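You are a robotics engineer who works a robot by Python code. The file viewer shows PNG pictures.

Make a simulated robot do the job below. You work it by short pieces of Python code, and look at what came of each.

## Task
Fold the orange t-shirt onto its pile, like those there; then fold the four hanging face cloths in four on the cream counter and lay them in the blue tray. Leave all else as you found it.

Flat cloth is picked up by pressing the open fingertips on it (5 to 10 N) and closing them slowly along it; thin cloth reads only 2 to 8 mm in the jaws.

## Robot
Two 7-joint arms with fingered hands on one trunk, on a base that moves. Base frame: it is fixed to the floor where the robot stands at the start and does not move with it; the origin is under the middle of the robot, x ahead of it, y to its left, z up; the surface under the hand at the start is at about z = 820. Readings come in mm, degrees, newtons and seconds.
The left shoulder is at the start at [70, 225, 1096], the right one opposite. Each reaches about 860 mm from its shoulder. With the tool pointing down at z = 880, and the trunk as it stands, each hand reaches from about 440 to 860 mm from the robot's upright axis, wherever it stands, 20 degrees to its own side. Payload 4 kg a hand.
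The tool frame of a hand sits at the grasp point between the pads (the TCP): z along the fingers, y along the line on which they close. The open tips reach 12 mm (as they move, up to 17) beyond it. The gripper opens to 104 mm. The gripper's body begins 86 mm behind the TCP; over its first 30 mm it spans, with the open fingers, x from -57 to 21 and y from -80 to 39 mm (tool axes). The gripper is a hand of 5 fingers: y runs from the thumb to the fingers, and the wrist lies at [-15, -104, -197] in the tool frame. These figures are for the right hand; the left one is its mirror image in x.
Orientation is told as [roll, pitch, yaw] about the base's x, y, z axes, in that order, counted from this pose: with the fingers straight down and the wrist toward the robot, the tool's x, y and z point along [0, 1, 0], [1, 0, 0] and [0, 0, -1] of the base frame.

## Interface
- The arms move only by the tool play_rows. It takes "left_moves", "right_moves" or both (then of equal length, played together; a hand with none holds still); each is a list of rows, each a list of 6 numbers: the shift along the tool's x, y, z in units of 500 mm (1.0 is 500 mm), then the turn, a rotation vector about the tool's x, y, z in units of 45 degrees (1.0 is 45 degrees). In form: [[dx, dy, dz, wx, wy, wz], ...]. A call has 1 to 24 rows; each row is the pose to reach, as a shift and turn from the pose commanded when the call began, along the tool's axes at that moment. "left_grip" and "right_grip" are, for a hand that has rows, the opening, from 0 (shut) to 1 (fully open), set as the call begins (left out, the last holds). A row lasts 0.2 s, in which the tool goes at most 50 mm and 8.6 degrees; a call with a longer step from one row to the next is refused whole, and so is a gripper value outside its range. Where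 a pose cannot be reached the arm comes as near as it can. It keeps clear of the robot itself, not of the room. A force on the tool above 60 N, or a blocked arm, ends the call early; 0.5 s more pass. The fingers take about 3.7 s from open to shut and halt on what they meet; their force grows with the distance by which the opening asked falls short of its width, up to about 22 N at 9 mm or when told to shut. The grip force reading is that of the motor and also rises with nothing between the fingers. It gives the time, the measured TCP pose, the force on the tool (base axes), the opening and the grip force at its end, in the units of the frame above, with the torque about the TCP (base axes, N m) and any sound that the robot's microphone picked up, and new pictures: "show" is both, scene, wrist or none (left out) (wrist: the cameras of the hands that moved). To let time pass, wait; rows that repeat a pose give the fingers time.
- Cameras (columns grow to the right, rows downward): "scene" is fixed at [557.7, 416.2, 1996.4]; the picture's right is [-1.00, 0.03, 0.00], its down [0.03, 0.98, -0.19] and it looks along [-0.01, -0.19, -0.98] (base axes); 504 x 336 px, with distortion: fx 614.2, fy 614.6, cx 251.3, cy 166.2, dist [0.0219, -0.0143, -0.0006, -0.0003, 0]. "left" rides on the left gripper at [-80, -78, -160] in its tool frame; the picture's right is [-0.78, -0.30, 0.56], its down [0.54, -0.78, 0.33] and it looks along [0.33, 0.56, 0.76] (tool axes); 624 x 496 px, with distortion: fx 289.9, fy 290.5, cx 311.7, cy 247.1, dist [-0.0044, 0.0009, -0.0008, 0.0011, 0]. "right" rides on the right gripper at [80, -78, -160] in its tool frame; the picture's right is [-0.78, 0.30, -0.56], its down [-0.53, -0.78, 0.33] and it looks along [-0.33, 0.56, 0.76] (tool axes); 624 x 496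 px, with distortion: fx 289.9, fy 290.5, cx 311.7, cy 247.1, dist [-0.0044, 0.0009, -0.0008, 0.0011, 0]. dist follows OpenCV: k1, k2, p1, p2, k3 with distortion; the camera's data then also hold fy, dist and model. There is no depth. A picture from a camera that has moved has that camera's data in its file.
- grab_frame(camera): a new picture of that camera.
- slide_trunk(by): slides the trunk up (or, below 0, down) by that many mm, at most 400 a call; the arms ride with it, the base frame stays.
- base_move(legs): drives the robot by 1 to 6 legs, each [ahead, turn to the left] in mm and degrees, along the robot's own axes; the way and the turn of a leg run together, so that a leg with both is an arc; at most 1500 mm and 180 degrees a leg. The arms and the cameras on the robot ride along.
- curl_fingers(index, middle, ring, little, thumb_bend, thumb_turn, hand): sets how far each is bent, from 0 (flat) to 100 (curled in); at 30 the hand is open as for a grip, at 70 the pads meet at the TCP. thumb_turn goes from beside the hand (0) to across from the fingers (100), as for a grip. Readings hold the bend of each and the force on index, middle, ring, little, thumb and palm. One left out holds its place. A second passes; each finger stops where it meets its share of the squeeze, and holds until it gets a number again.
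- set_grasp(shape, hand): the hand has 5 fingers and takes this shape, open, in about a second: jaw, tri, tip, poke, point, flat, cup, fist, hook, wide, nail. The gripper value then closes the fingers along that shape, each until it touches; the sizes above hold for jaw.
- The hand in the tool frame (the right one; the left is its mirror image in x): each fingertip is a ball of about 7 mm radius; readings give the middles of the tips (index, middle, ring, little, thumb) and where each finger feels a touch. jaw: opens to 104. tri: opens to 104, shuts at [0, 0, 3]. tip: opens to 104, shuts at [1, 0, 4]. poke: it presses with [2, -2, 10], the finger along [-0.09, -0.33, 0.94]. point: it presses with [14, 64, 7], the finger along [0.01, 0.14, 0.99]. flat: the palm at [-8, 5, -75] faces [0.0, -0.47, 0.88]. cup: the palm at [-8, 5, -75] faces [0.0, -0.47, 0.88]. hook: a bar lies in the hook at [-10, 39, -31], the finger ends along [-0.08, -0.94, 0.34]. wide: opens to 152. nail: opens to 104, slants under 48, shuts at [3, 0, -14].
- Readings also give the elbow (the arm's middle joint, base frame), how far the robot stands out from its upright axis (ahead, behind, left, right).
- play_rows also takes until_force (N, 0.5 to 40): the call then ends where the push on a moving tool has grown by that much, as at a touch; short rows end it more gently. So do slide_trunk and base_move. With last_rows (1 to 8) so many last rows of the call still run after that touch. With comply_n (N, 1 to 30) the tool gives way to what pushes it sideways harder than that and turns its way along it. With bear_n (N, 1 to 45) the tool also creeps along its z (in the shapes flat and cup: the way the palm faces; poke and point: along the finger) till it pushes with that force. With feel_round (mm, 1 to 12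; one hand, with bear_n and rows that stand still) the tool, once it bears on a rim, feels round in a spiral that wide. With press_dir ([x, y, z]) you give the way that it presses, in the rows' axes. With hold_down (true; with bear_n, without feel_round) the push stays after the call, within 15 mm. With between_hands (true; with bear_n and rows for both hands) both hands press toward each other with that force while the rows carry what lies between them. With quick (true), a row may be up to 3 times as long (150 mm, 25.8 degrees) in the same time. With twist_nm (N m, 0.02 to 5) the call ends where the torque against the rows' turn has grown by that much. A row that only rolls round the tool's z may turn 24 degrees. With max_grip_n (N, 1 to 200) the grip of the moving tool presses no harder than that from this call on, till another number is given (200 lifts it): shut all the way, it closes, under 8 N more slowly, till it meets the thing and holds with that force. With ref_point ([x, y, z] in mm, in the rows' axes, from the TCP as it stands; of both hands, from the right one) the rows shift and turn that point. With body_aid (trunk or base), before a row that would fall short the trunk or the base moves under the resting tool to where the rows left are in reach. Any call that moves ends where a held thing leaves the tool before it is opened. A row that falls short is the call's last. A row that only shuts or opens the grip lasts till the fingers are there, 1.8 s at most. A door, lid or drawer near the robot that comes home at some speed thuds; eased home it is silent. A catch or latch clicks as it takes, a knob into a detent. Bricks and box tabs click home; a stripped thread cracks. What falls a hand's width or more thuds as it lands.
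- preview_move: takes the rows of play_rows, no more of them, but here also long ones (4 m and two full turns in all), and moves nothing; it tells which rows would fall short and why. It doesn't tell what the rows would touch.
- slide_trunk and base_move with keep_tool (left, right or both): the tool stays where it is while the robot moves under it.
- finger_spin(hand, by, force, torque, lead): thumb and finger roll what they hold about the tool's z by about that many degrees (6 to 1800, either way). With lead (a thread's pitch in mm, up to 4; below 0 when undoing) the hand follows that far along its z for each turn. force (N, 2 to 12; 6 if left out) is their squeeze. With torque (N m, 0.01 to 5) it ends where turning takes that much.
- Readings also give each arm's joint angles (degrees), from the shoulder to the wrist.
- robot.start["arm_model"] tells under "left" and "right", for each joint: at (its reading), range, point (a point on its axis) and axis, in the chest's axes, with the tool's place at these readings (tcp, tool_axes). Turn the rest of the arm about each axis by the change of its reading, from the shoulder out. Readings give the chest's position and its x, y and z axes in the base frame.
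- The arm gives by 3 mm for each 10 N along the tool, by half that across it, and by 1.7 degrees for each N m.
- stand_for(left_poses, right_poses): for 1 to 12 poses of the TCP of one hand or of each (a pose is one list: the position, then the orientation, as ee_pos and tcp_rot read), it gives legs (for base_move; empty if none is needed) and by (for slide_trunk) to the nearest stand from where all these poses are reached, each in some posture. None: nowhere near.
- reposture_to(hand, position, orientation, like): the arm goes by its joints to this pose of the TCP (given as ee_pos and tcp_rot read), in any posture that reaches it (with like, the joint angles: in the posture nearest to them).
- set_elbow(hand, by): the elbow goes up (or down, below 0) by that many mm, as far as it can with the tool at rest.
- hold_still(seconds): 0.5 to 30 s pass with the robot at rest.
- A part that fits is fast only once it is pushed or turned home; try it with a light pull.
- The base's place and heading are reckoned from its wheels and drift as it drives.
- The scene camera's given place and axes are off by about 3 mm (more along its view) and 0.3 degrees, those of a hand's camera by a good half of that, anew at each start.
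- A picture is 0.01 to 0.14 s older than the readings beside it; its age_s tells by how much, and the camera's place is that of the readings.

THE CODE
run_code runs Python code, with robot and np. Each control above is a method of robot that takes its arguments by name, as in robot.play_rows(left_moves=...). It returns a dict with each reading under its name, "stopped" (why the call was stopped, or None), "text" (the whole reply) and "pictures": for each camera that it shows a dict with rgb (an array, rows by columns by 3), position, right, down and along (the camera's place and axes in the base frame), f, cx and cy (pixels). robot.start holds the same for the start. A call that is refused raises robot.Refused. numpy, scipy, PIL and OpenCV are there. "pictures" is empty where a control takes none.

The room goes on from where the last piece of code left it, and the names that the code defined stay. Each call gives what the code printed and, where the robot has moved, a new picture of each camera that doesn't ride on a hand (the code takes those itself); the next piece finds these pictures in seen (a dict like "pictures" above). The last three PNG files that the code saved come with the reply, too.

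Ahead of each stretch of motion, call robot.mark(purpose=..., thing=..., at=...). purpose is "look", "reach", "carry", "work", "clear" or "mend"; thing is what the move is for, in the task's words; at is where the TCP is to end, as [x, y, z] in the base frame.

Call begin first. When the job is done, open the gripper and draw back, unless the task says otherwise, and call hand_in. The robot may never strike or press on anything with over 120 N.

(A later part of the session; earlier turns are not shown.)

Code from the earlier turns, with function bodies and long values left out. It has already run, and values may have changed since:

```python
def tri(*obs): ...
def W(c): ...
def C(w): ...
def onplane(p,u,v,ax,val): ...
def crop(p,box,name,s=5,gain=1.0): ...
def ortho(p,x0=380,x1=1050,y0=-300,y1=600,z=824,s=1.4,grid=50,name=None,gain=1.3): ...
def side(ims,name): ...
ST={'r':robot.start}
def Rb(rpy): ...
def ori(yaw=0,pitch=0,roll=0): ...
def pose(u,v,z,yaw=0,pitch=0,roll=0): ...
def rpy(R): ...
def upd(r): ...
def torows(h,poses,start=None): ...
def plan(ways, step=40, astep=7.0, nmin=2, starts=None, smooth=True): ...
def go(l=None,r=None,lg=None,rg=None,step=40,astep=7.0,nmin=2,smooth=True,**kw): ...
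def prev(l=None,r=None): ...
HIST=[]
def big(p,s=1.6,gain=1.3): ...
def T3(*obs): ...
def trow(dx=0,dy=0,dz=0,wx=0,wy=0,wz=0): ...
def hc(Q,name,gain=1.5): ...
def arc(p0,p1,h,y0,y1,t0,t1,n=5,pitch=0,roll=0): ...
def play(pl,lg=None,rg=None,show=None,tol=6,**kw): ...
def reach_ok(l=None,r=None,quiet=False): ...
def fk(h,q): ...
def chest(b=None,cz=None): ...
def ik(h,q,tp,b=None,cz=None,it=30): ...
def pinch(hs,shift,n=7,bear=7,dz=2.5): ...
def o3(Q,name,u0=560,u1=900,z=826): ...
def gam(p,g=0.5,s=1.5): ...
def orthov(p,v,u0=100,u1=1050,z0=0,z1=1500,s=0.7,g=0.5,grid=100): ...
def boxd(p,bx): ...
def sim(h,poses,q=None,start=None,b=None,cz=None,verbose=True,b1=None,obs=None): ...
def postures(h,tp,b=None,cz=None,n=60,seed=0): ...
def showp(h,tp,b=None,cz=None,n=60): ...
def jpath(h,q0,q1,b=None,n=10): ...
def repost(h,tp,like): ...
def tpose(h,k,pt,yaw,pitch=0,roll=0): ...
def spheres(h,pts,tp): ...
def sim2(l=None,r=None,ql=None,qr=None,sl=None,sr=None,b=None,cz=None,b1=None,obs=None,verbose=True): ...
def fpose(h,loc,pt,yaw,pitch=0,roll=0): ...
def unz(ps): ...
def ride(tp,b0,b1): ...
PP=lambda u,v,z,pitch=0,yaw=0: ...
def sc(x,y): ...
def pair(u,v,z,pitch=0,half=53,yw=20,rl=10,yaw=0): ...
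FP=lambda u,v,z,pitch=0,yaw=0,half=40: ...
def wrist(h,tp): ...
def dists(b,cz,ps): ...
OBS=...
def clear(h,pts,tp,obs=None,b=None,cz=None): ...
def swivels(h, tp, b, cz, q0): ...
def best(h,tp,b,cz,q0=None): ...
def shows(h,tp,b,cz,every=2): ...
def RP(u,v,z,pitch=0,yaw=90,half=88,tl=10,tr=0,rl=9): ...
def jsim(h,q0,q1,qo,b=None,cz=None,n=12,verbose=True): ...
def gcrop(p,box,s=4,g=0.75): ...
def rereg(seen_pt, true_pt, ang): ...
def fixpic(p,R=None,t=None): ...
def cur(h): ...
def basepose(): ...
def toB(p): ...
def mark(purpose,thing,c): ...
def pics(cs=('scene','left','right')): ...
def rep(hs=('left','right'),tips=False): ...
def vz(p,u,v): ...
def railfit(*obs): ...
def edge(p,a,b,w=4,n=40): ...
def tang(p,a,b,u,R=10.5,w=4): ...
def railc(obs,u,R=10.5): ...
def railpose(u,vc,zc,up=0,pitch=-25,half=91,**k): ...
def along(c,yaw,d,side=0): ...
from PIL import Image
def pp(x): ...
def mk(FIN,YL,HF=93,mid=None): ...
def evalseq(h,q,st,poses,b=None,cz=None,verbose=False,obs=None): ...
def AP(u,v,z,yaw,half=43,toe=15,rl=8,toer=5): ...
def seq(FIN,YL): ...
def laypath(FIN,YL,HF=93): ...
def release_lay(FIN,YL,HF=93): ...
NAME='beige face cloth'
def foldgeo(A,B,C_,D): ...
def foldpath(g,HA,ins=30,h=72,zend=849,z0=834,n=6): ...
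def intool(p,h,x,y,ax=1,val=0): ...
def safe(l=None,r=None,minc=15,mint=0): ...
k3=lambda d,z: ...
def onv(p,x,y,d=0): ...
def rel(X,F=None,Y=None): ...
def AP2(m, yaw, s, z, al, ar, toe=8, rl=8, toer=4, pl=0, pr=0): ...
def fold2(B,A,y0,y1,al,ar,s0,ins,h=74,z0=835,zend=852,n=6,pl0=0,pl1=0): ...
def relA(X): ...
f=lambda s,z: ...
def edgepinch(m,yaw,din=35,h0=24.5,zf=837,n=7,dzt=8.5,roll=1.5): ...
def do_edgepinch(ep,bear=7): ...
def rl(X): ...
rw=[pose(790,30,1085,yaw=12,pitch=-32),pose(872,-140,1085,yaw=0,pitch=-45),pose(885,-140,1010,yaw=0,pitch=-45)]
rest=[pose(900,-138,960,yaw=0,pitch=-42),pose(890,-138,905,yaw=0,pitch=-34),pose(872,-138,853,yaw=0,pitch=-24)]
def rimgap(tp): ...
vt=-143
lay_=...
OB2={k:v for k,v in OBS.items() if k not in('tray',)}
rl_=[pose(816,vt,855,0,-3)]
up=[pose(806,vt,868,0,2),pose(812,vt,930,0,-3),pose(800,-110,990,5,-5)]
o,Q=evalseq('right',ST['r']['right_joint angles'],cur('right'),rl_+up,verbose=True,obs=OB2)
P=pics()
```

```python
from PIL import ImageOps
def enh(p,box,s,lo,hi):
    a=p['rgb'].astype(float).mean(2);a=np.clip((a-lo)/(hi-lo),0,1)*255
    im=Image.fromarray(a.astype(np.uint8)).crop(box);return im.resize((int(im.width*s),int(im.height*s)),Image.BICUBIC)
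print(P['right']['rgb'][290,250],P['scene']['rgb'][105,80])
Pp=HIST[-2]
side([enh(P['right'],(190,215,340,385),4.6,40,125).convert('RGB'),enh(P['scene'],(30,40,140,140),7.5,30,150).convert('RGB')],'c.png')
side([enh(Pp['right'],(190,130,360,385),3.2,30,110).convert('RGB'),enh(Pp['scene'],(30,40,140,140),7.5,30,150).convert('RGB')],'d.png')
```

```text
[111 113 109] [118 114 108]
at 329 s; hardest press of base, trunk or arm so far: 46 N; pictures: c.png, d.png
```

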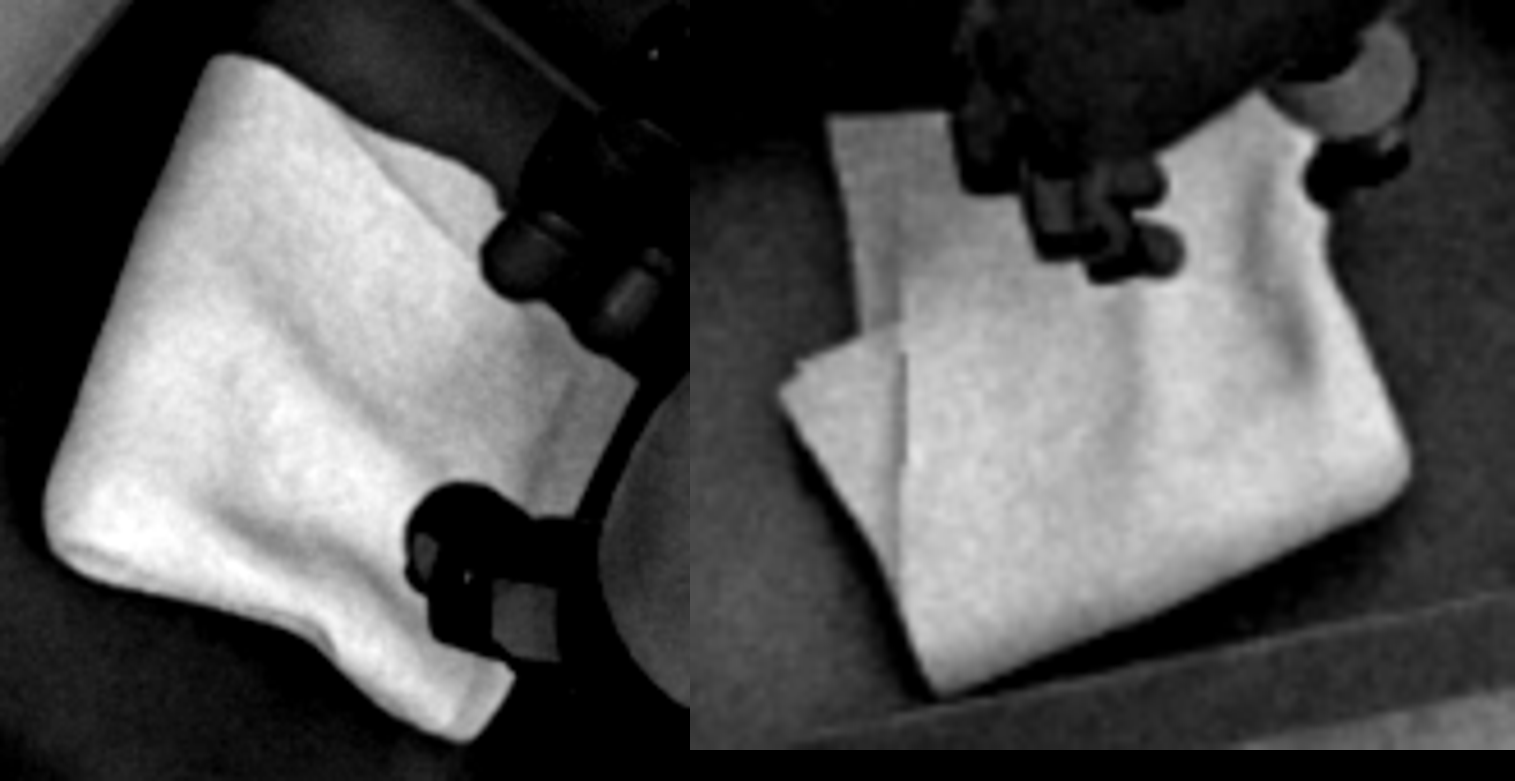

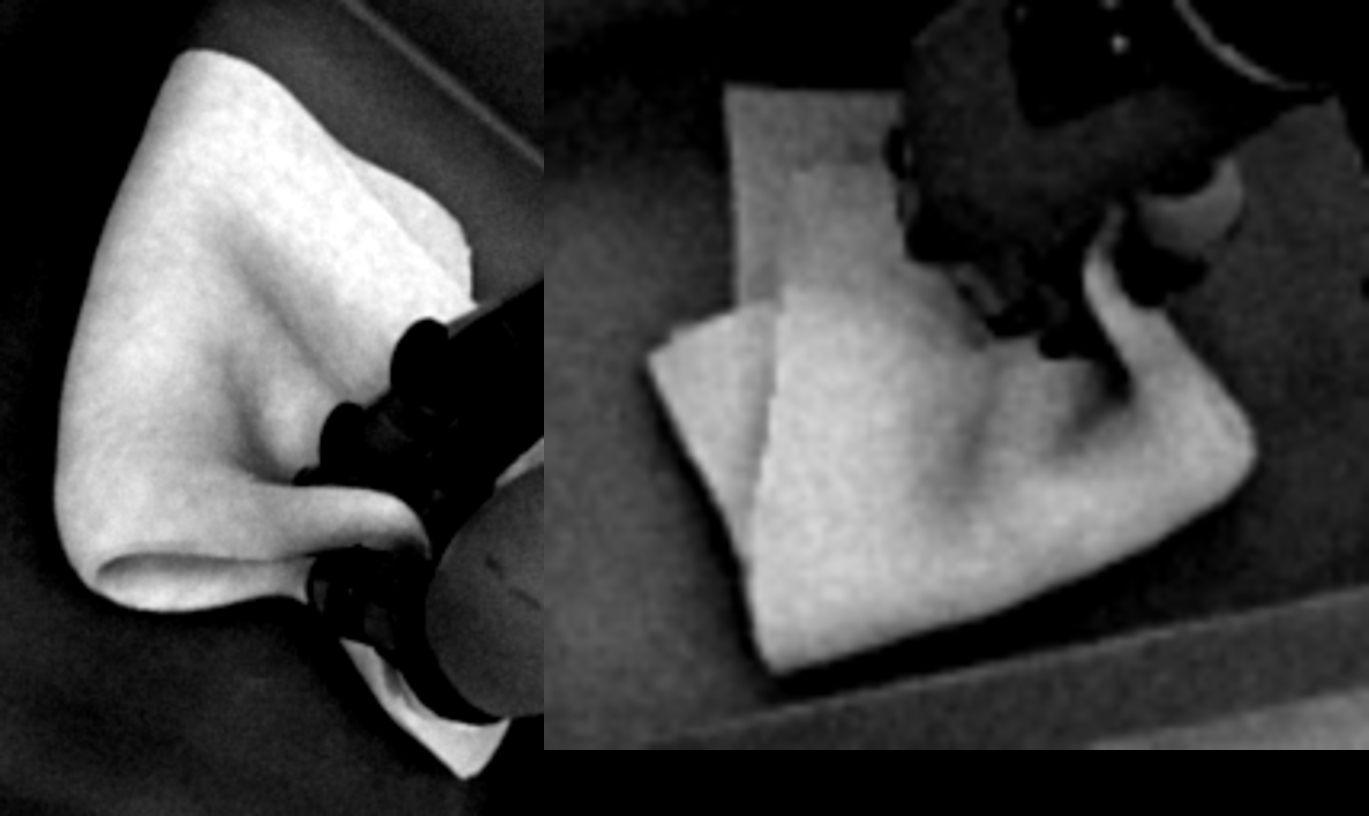

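```python
m0=(799,-146);m=(852,-146)
e0=edgepinch(m0,0,zf=841,dzt=5)[0];ep=edgepinch(m,0,zf=840,dzt=7.5)
hv=(e0[0]+[0,0,40],e0[1])
print([rimgap(x) for x in (hv,e0,ep[0],ep[4],ep[-1])],pp(e0),pp(ep[-1]))
o,Q=evalseq('right',ST['r']['right_joint angles'],cur('right'),[hv,e0,ep[0],ep[-1]],verbose=True,obs=OB2)
```

```text
[30, 4, 37, 28, -3] ([809.0, -146.0, 842.0], [2.0, -6.0, 0.0]) ([878.0, -146.0, 839.0], [2.0, -26.0, -0.0])
   r [ 809. -146.  882.] (0, 31, 57, 'fan') [-12, 40, 6, 102, 9, -61, 53] [ 456. -375. 1077.]
   r [ 809. -146.  842.] (0, 45, 41, 'trayR') [-11, 37, 4, 96, 5, -55, 54] [ 449. -364. 1066.]
   r [ 862. -146.  840.] (0, 51, 39, 'trayR') [-4, 38, 2, 85, 5, -49, 52] [ 477. -342. 1066.]
   r [ 878. -146.  839.] (0, 50, 25, 'trayL') [-6, 27, 8, 83, -25, -34, 64] [ 432. -315. 1034.]
at 329 s; hardest press of base, trunk or arm so far: 46 N; pictures: none, as the robot has not moved
```

```python
e0=pose(810,-146,847,0,3,1.5);hv=pose(810,-140,890,0,0,1.5)
m=(860,-146);ep=edgepinch(m,0,zf=840,dzt=7)
print([rimgap(x) for x in (hv,e0,ep[0],ep[4],ep[-1])])
mark('mend',NAME,ep[-1])
go(r=[hv,e0],rg=0.33,step=30)
go(r=[pose(845,-146,845,0,-2,1.5),(ep[0][0]+[0,0,4],ep[0][1])],step=16)
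rep(('right',),tips=True)
P=pics()
side([gam(P['right'],0.7,1.3),ortho(P['right'],700,1030,-270,0,z=832,s=2,gain=1.8,grid=20)],'h.png')
```

```text
[38, 25, 44, 36, 9]
t 332.2 stopped: None base [135.7 -71.   41.8] chest z 1326.6 []
  right [ 869.1 -146.7  843.8] rpy [ 1.4 -8.   0. ] F [-1.6  1.1  4.1] w 34.7 ff [0.1, 0.1, 0.1, 0.0, 0.0, 0.1] elb [ 482.5 -337.  1067. ] q [-2, 38, 2, 84, 7, -50, 49]
    tips [[893.4, -140.2, 843.3], [893.6, -158.0, 842.8], [893.8, -174.5, 847.0], [895.1, -188.8, 859.9], [844.9, -146.7, 836.7]]
at 332 s; hardest press of base, trunk or arm so far: 46 N; pictures: scene, h.png
```

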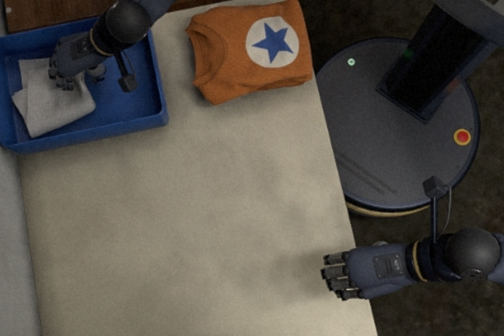

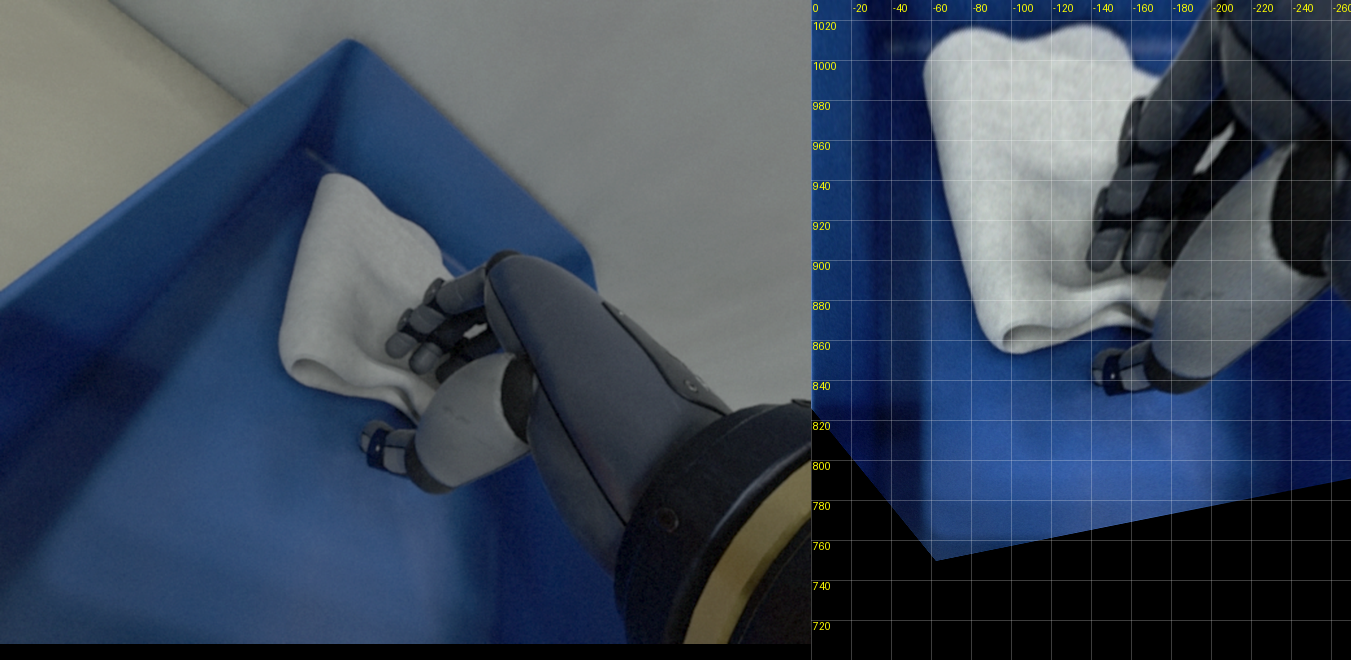

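```python
ep=edgepinch((862,-146),0,zf=840,dzt=7)
do_edgepinch(ep)
rw=[pose(895,-146,900,0,-20),pose(915,-143,975,0,-15),pose(900,-130,1030,2,-12)]
o,Q=evalseq('right',ST['r']['right_joint angles'],cur('right'),rw,verbose=True,obs=OB2)
go(r=rw,step=28)
rep(('right',))
P=pics()
side([gam(P['left'],0.75,1.3),gam(P['right'],0.7,1.3)],'h.png')
```

```text
t 333.8 stopped: None base [135.7 -71.   41.8] chest z 1326.6 []
  right [ 873.3 -145.8  842.2] rpy [ 1.4 -8.2 -0.1] F [-2.5  0.6  7.3] w 35.0 ff [0.0, 0.0, 0.0, 0.1, 0.0, 0.0] elb [ 485.4 -333.5 1067. ] q [0, 38, 2, 82, 7, -49, 49]
    tips [[897.2, -140.0, 841.2], [897.7, -157.2, 841.3], [897.9, -173.7, 845.5], [899.2, -188.0, 858.3], [849.2, -145.8, 835.0]]
t 336.3 stopped: None base [135.7 -71.   41.8] chest z 1326.6 []
  right [ 886.8 -145.3  844.1] rpy [  1.9 -24.5   0. ] F [-0.8  2.4  7.4] w 0.0 ff [0.0, 0.0, 0.0, 0.0, 0.0, 0.0] elb [ 442.  -312.4 1037. ] q [-4, 28, 8, 81, -19, -34, 59]
    tips [[893.4, -140.3, 841.3], [894.4, -157.7, 841.8], [888.3, -173.1, 842.9], [884.1, -188.4, 854.8], [876.4, -146.3, 835.5]]
   r [ 895. -146.  900.] (0, 54, 42, 'trayR') [-3, 36, 7, 90, -6, -48, 53] [ 473. -336. 1061.]
   r [ 915. -143.  975.] (0, 50, 23, 'fan') [3, 44, 7, 94, 9, -61, 46] [ 518. -344. 1094.]
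   r [ 900. -130. 1030.] (0, 43, 19, 'fan') [6, 48, 8, 101, 17, -72, 43] [ 536. -349. 1113.]
t 338.3 stopped: None base [135.6 -70.9  41.8] chest z 1326.6 []
  right [ 900.2 -130.2 1025.9] rpy [  0.  -11.5   1.8] F [ 0.2 -0.1  0.2] w 0.0 ff [0.1, 0.1, 0.0, 0.1, 0.0, 0.0] elb [ 534.1 -344.6 1110. ] q [7, 48, 8, 100, 17, -72, 42]
at 339 s; hardest press of base, trunk or arm so far: 46 N; pictures: scene, h.png
```

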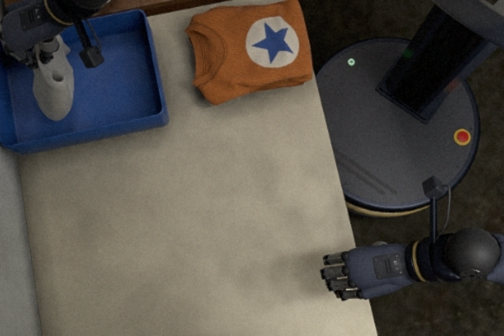

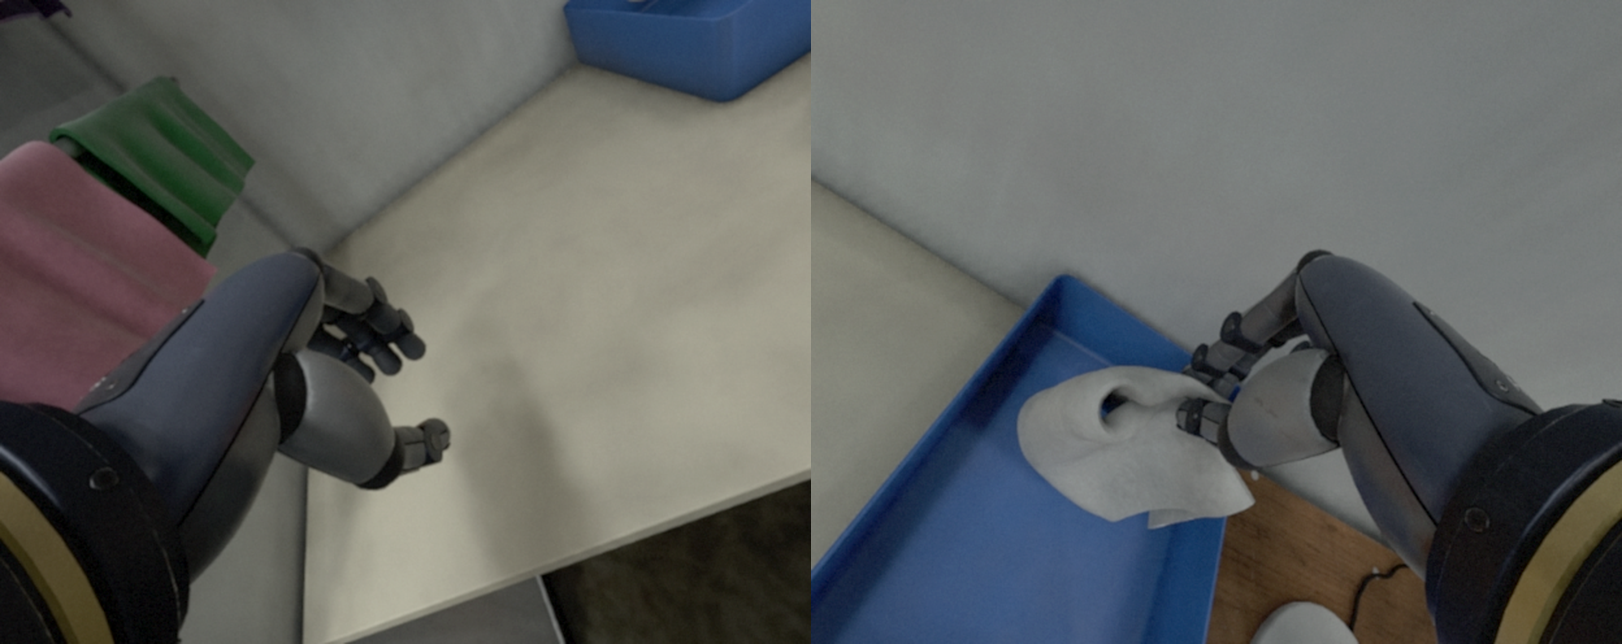

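```python
F2=(625,145);y2=35
g2=lambda d,z,pt:pose(*along(F2,y2,d),z,yaw=y2,pitch=pt)
rw=[pose(860,-90,1088,6,-15),pose(790,110,1080,22,-20),g2(140,1000,-25),g2(122,965,-28),g2(82,925,-30),g2(38,878,-30),g2(0,848,-30)]
o,Q=evalseq('right',ST['r']['right_joint angles'],cur('right'),rw,verbose=True)
if safe(None,rw,minc=12):
    mark('mend',NAME,rw[-1])
    go(r=rw,step=34)
rep(('right',))
P=pics()
side([gam(P['left'],0.75,1.3),gam(P['right'],0.7,1.3)],'h.png')
```

```text
r [ 860.  -90. 1088.] (0, 31, 25, 'fan') [8, 49, 7, 113, 17, -81, 43] [ 542. -344. 1115.]
   r [ 790.  110. 1080.] (0, 29, 53, 'fan') [26, 33, -20, 112, 2, -81, 44] [ 558. -226. 1082.]
   r [ 740.  225. 1000.] (1, 33, 58, 'torso') [25, 22, -32, 99, -9, -62, 46] [ 525. -179. 1054.]
   r [725. 215. 965.] (0, 45, 58, 'torso') [19, 22, -33, 99, -18, -55, 52] [ 501. -199. 1039.]
   r [692. 192. 925.] (0, 43, 57, 'torso') [10, 22, -33, 101, -28, -51, 59] [ 466. -228. 1024.]
   r [656. 167. 878.] (0, 43, 55, 'torso') [2, 21, -33, 100, -39, -46, 66] [ 429. -253. 1015.]
   r [625. 145. 848.] (0, 43, 32, 'pile') [-4, 20, -33, 100, -47, -44, 72] [ 400. -273. 1012.]
right end q [-4, 20, -34, 100, -47, -44, 72] elb [ 403. -274. 1013.] err 0 {'fan': 25, 'pile': 33}
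t 346.2 stopped: None base [135.7 -71.   41.8] chest z 1326.5 []
  right [625.8 144.1 847.9] rpy [ -0.2 -30.1  35.3] F [-0.5  2.   3.1] w 0.0 ff [0.0, 0.1, 0.1, 0.0, 0.0, 0.0] elb [ 401.4 -274.5 1013. ] q [-4, 20, -33, 100, -47, -44, 72]
at 346 s; hardest press of base, trunk or arm so far: 46 N; pictures: scene, h.png
```

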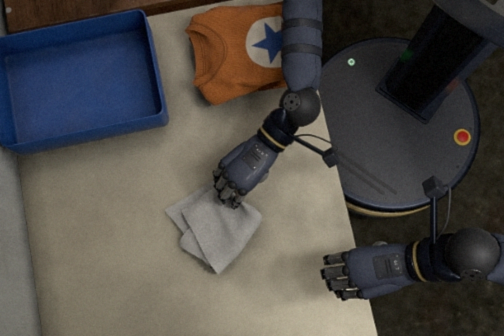

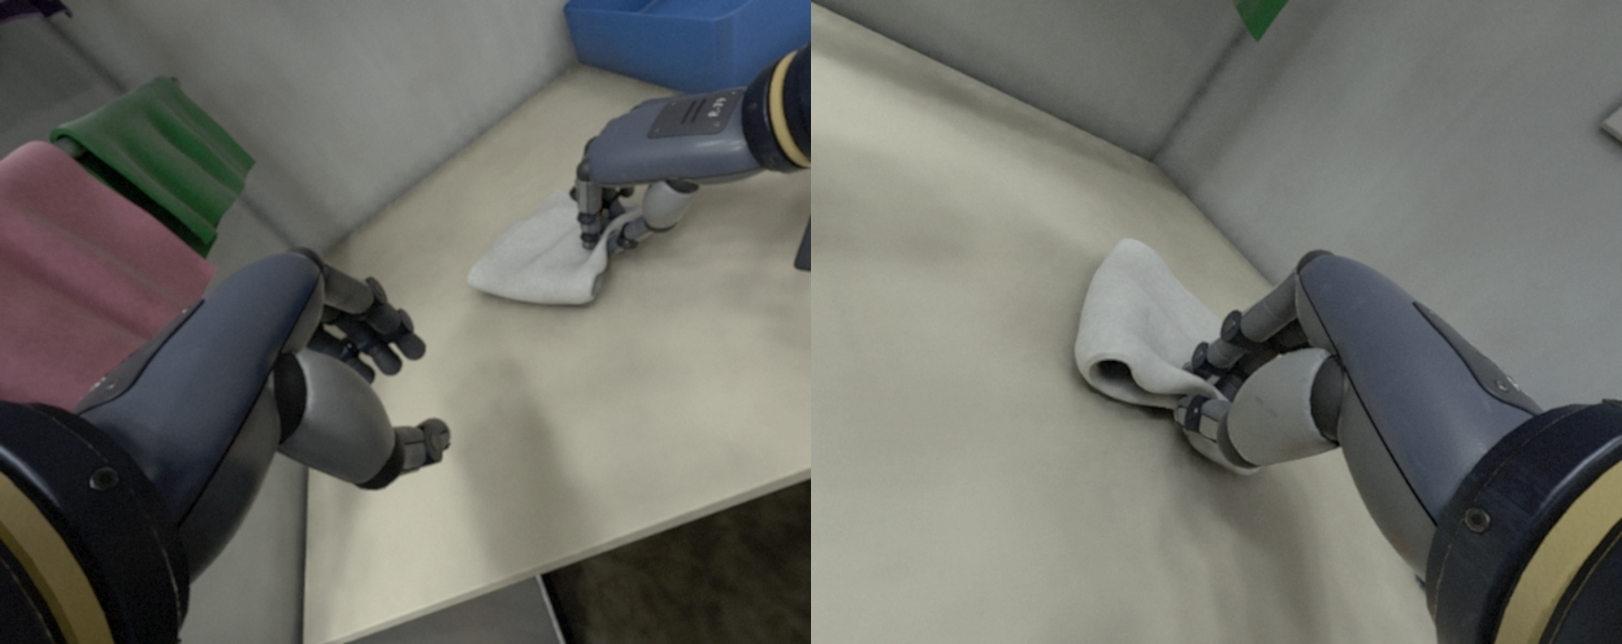

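```python
mark('mend',NAME,[630,110,885])
go(r=g2(-5,851,-30),rg=0.27,nmin=5)
go(r=[g2(-30,856,-28),g2(-34,900,-20)],step=22)
if not ST['ok']: go(r=[g2(-34,900,-20)],step=22)
P=pics()
side([ortho(P['right'],540,800,40,300,z=836,s=2.5,gain=1.2,grid=20),ortho(P['scene'],540,800,40,300,z=835,s=2.5,gain=1.2,grid=20)],'o2.png')
a=gcrop(P['left'],(340,120,540,280),s=4,g=0.8);b=gcrop(P['right'],(170,160,400,420),s=2.6,g=0.8);side([a,b],'c.png')
rep()
```

```text
t 349.6 stopped: None base [135.7 -71.   41.8] chest z 1326.1 []
  left [469.1 300.1 976.7] rpy [ -3.8 -15.    0. ] F [-2.1  1.6  0.8] w 30.3 ff [0.0, 0.0, 0.1, 0.0, 0.0, 0.1] elb [  28.4  435.8 1174. ] q [50, 46, -77, 113, 33, -38, 38]
  right [597.5 125.3 900.7] rpy [  0.5 -20.1  34.9] F [ 0.1  1.4 -0.2] w 28.6 ff [0.0, 0.0, 0.0, 0.1, 0.0, 0.0] elb [ 421.8 -288.3 1021. ] q [-3, 25, -34, 116, -26, -61, 56]
at 350 s; hardest press of base, trunk or arm so far: 46 N; pictures: scene, o2.png, c.png
```

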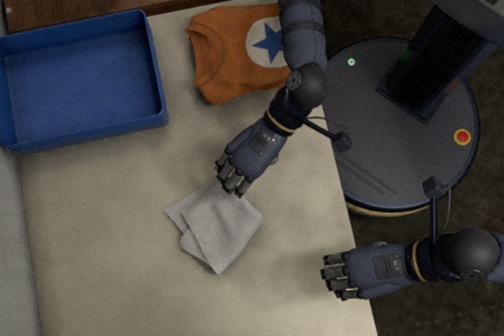

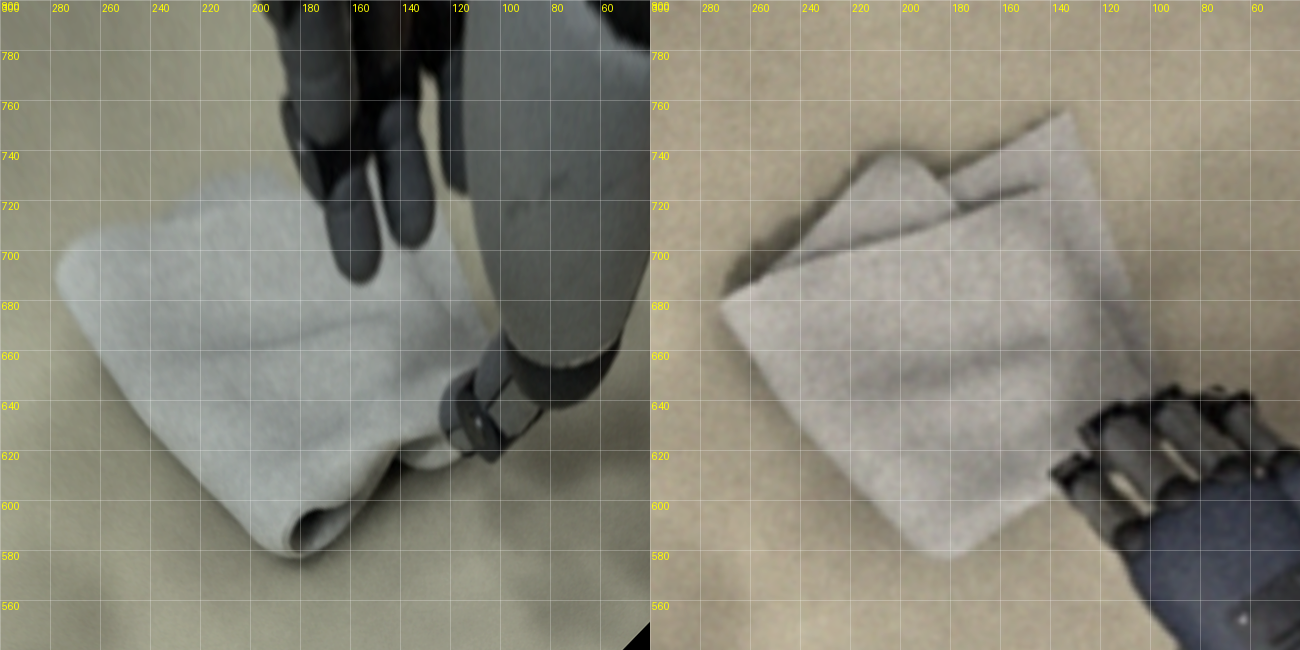

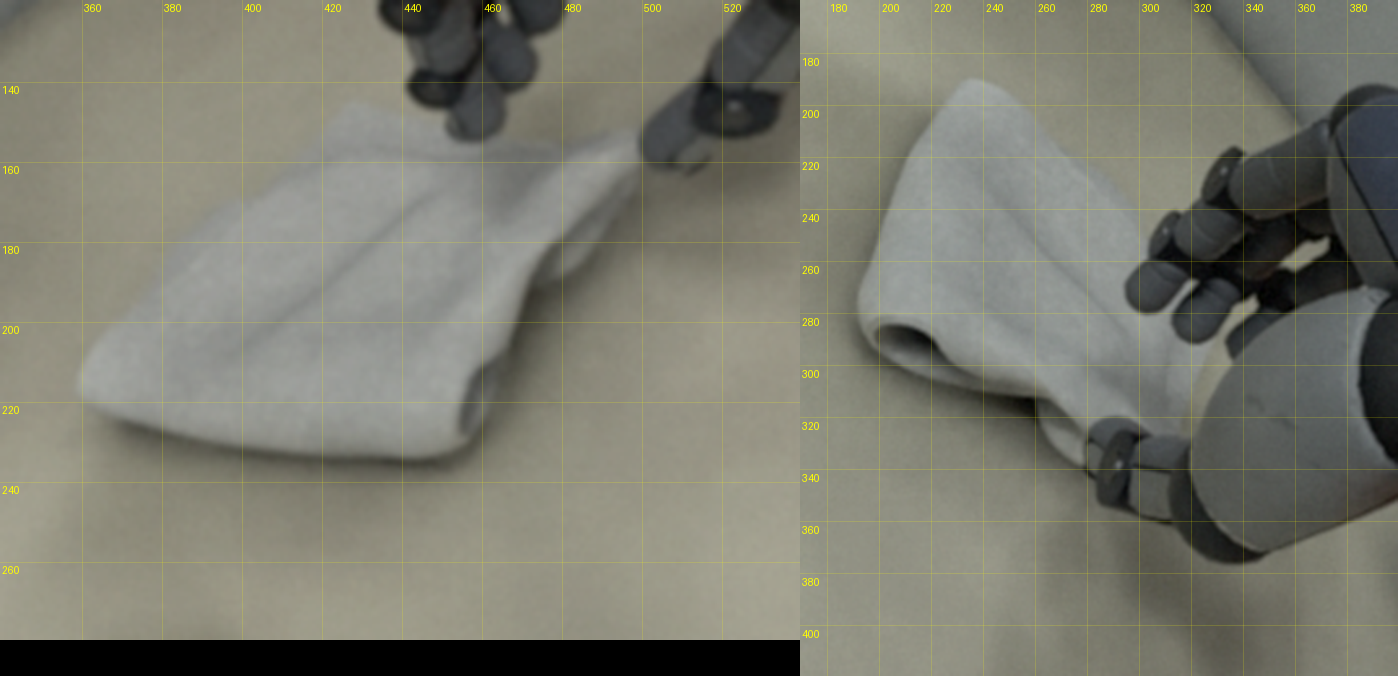

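```python
lw=[pose(540,230,935,yaw=-25,pitch=-6,roll=2),pose(632,116,885,yaw=-55,pitch=-4,roll=4)]
rw=[pose(600,45,935,yaw=35,pitch=-15),pose(625,-15,950,yaw=38,pitch=-10,roll=6)]
sim2(lw,rw)
if safe(lw,rw):
    go(lw,rw,lg=0.22,rg=0.24,step=38,astep=7.5)
rep(tips=True)
P=pics()
side([gam(P['left'],0.75,1.3),gam(P['right'],0.7,1.3)],'h.png')
side([ortho(P['left'],570,730,40,200,z=842,s=4,gain=1.3,grid=20),ortho(P['right'],570,730,40,200,z=842,s=4,gain=1.3,grid=20)],'o2.png')
```

```text
gap 106
    l [540. 230. 935.] err 0 q [65, 26, -93, 94, 58, -35, 8] elb [ 159.  421. 1195.] {}
    r [600.  45. 935.] err 0 q [-11, 38, -26, 131, -13, -67, 54] elb [ 443. -360. 1061.] {}
gap 72
    l [632. 116. 885.] err 0 q [62, -4, -93, 54, 97, -40, -53] elb [ 283.  301. 1171.] {'torso': 18}
    r [625. -15. 950.] err 1 q [-22, 57, -11, 133, 9, -53, 58] elb [ 483. -431. 1149.] {}
left end q [62, -4, -93, 54, 97, -40, -53] elb [ 283.  302. 1172.] err 0 {'torso': 18}
right end q [-22, 57, -11, 133, 9, -53, 58] elb [ 483. -431. 1149.] err 0 {}
t 351.8 stopped: None base [135.7 -71.   41.8] chest z 1325.8 []
  left [631.9 115.  884.7] rpy [  4.   -4.1 -55.1] F [-1.2  2.3  0.5] w 21.8 ff [0.1, 0.1, 0.1, 0.0, 0.1, 0.0] elb [ 281.5  299.4 1169. ] q [62, -5, -92, 54, 97, -40, -53]
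    tips [[638.2, 96.7, 881.5], [652.3, 105.5, 884.2], [665.3, 115.6, 887.3], [678.2, 123.2, 901.1], [622.1, 131.2, 879.9]]
  right [624.9 -14.5 950.7] rpy [  5.7 -10.1  38. ] F [-0.1  0.3  0. ] w 26.2 ff [0.0, 0.0, 0.1, 0.0, 0.0, 0.0] elb [ 481.9 -430.2 1148. ] q [-22, 57, -11, 133, 9, -53, 58]
    tips [[636.3, 2.6, 950.9], [646.3, -11.1, 949.0], [658.7, -23.8, 951.2], [667.2, -36.7, 962.7], [609.7, -25.5, 944.2]]
at 352 s; hardest press of base, trunk or arm so far: 46 N; pictures: scene, h.png, o2.png
```

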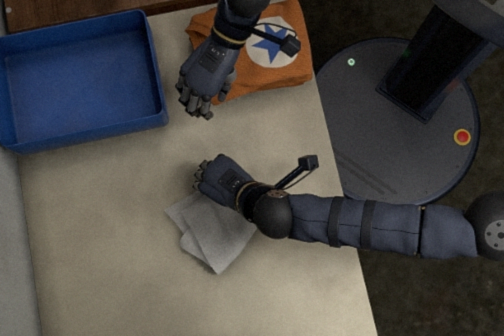

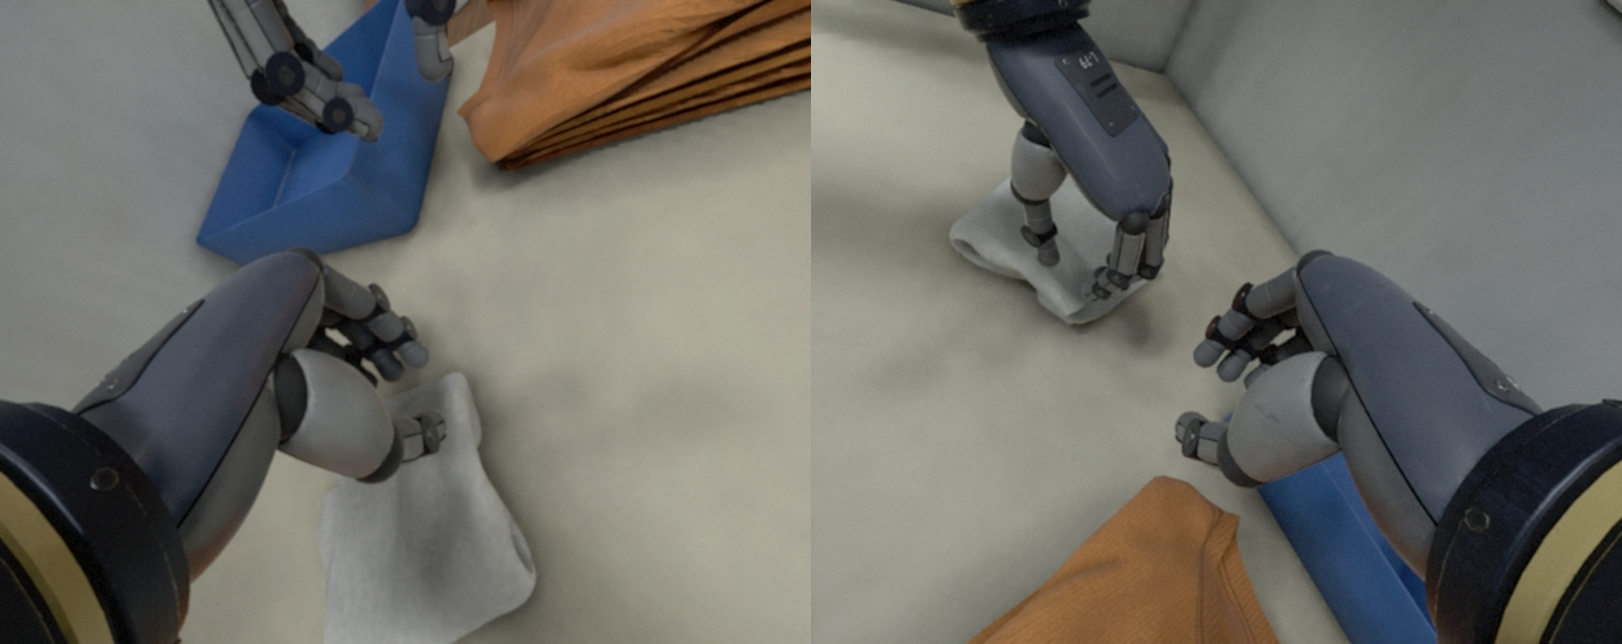

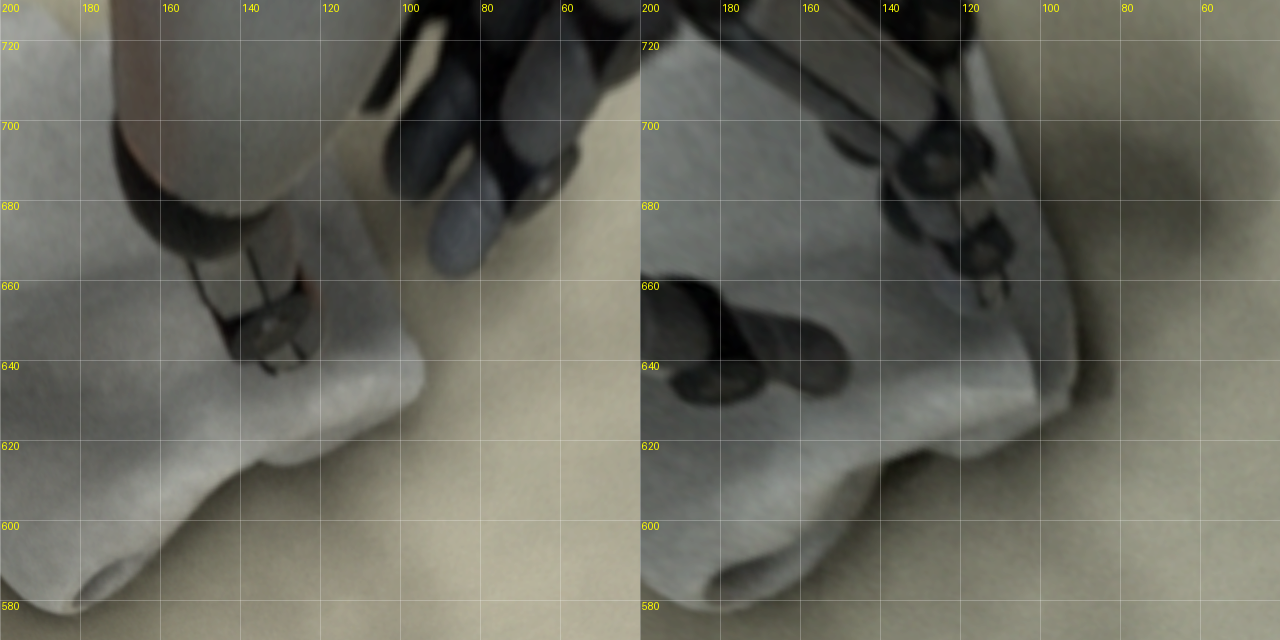

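```python
f=lambda s,z:pose(*along((635,111),-58,s),z,yaw=-57,pitch=0,roll=4)
go(f(0,850),step=16)
play({'left':[f(-10*min(1,(i+1)/7),850-1*min(1,(i+1)/7)) for i in range(10)]},lg=0.0)
rep(('left',),tips=True)
lw=[pose(622,132,885,yaw=-56,pitch=0,roll=4),pose(598,165,922,yaw=-54,pitch=2,roll=4)]
if safe(lw,None): go(lw,step=22)
rep(('left',))
P=pics()
side([gam(P['left'],0.75,1.3),gam(P['right'],0.7,1.3)],'h.png')
```

```text
t 354.9 stopped: None base [135.7 -71.   41.8] chest z 1325.8 []
  left [629.8 120.7 849.4] rpy [  4.    0.  -56.9] F [-0.5  1.4  0.5] w 0.0 ff [0.1, 0.1, 0.1, 0.0, 0.0, 0.0] elb [ 290.6  271.7 1159. ] q [59, -9, -92, 44, 96, -43, -60]
    tips [[626.1, 115.5, 844.4], [640.9, 121.8, 845.5], [653.4, 136.2, 850.7], [665.9, 141.4, 863.8], [624.1, 129.6, 845.2]]
left end q [69, 5, -95, 68, 91, -45, -40] elb [ 262.  354. 1204.] err 0 {'torso': 13}
t 356.5 stopped: None base [135.7 -71.   41.8] chest z 1326.1 []
  left [597.8 165.1 922.2] rpy [  4.1   1.9 -54. ] F [ 0.6  0.2 -2.4] w 0.0 ff [0.0, 0.0, 0.0, 0.0, 0.0, 0.0] elb [ 261.9  353.  1206. ] q [69, 4, -96, 68, 92, -44, -41]
at 357 s; hardest press of base, trunk or arm so far: 46 N; pictures: scene, h.png
```

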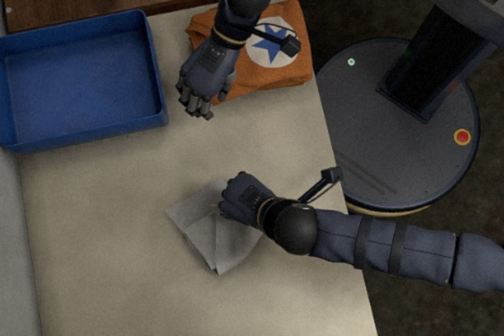

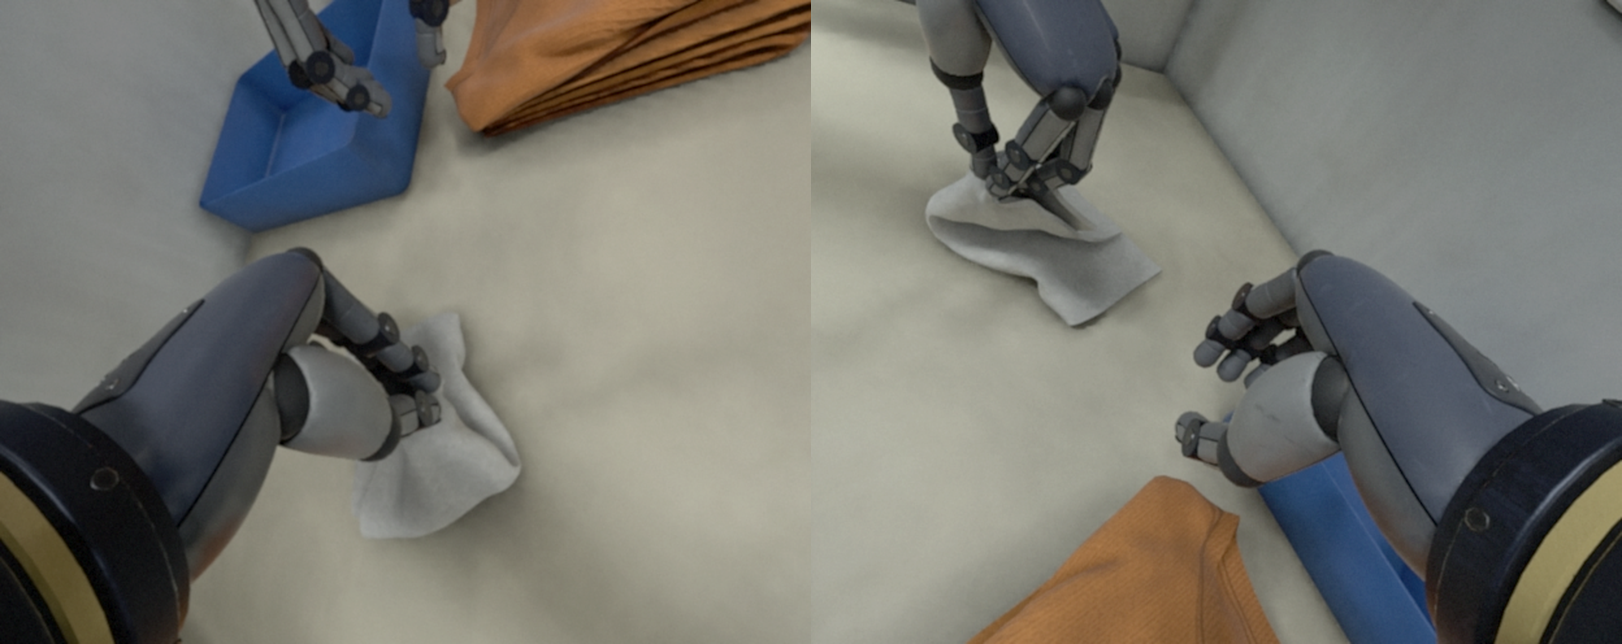

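```python
lw=[pose(575,205,942,yaw=-50,pitch=3,roll=4),pose(540,250,915,yaw=-48,pitch=0,roll=4),pose(515,283,868,yaw=-46,pitch=-8,roll=4),pose(510,290,845,yaw=-45,pitch=-12,roll=4)]
rw=[pose(622,5,945,yaw=37,pitch=-10,roll=6),pose(618,45,925,yaw=36,pitch=-10,roll=5),pose(614,88,900,yaw=35,pitch=-10,roll=4),pose(612,110,885,yaw=35,pitch=-10,roll=3)]
sim2(lw,rw)
if safe(lw,rw):
    mark('mend',NAME,lw[-1])
    go(lw,rw,step=26)
rep()
P=pics()
side([gam(P['left'],0.75,1.3),gam(P['right'],0.7,1.3)],'h.png')
ortho(P['scene'],460,820,40,420,z=828,s=2.4,name='o.png',grid=20)
```

```text
gap 124
    l [575. 205. 942.] err 0 q [72, 12, -97, 76, 90, -44, -34] elb [ 236.  388. 1224.] {}
    r [622.   5. 945.] err 0 q [-16, 52, -16, 132, 7, -57, 57] elb [ 480. -411. 1123.] {}
gap 146
    l [540. 250. 915.] err 0 q [68, 21, -95, 80, 92, -40, -41] elb [ 187.  413. 1207.] {}
    r [618.  45. 925.] err 0 q [-8, 43, -24, 127, 2, -62, 54] elb [ 472. -367. 1079.] {}
gap 159
    l [515. 283. 868.] err 0 q [57, 27, -89, 76, 103, -36, -62] elb [ 138.  413. 1164.] {'lowc': 18}
    r [614.  88. 900.] err 0 q [-2, 34, -29, 120, -5, -64, 53] elb [ 462. -318. 1047.] {}
gap 156
    l [510. 290. 845.] err 0 q [51, 28, -84, 71, 109, -35, -73] elb [ 124.  402. 1140.] {'lowc': 11}
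    r [612. 110. 885.] err 0 q [1, 30, -32, 115, -8, -64, 53] elb [ 458. -294. 1035.] {}
left end q [52, 28, -84, 71, 110, -35, -73] elb [ 125.  402. 1140.] err 1 {'lowc': 11}
right end q [1, 30, -32, 115, -8, -64, 53] elb [ 459. -294. 1036.] err 0 {}
t 356.5 stopped: None base [135.7 -71.   41.8] chest z 1326.1 []
  left [597.8 165.1 922.2] rpy [  4.1   1.9 -54. ] F [ 0.6  0.2 -2.4] w 0.0 ff [0.0, 0.0, 0.0, 0.0, 0.0, 0.0] elb [ 261.9  353.  1206. ] q [69, 4, -96, 68, 92, -44, -41]
  right [624.9 -14.6 950.3] rpy [  5.6 -10.1  38. ] F [-0.1  2.1 -0.2] w 26.2 ff [0.0, 0.0, 0.1, 0.1, 0.1, 0.0] elb [ 481.9 -430.2 1148. ] q [-22, 57, -11, 133, 9, -53, 58]
at 357 s; hardest press of base, trunk or arm so far: 46 N; pictures: h.png, o.png
```

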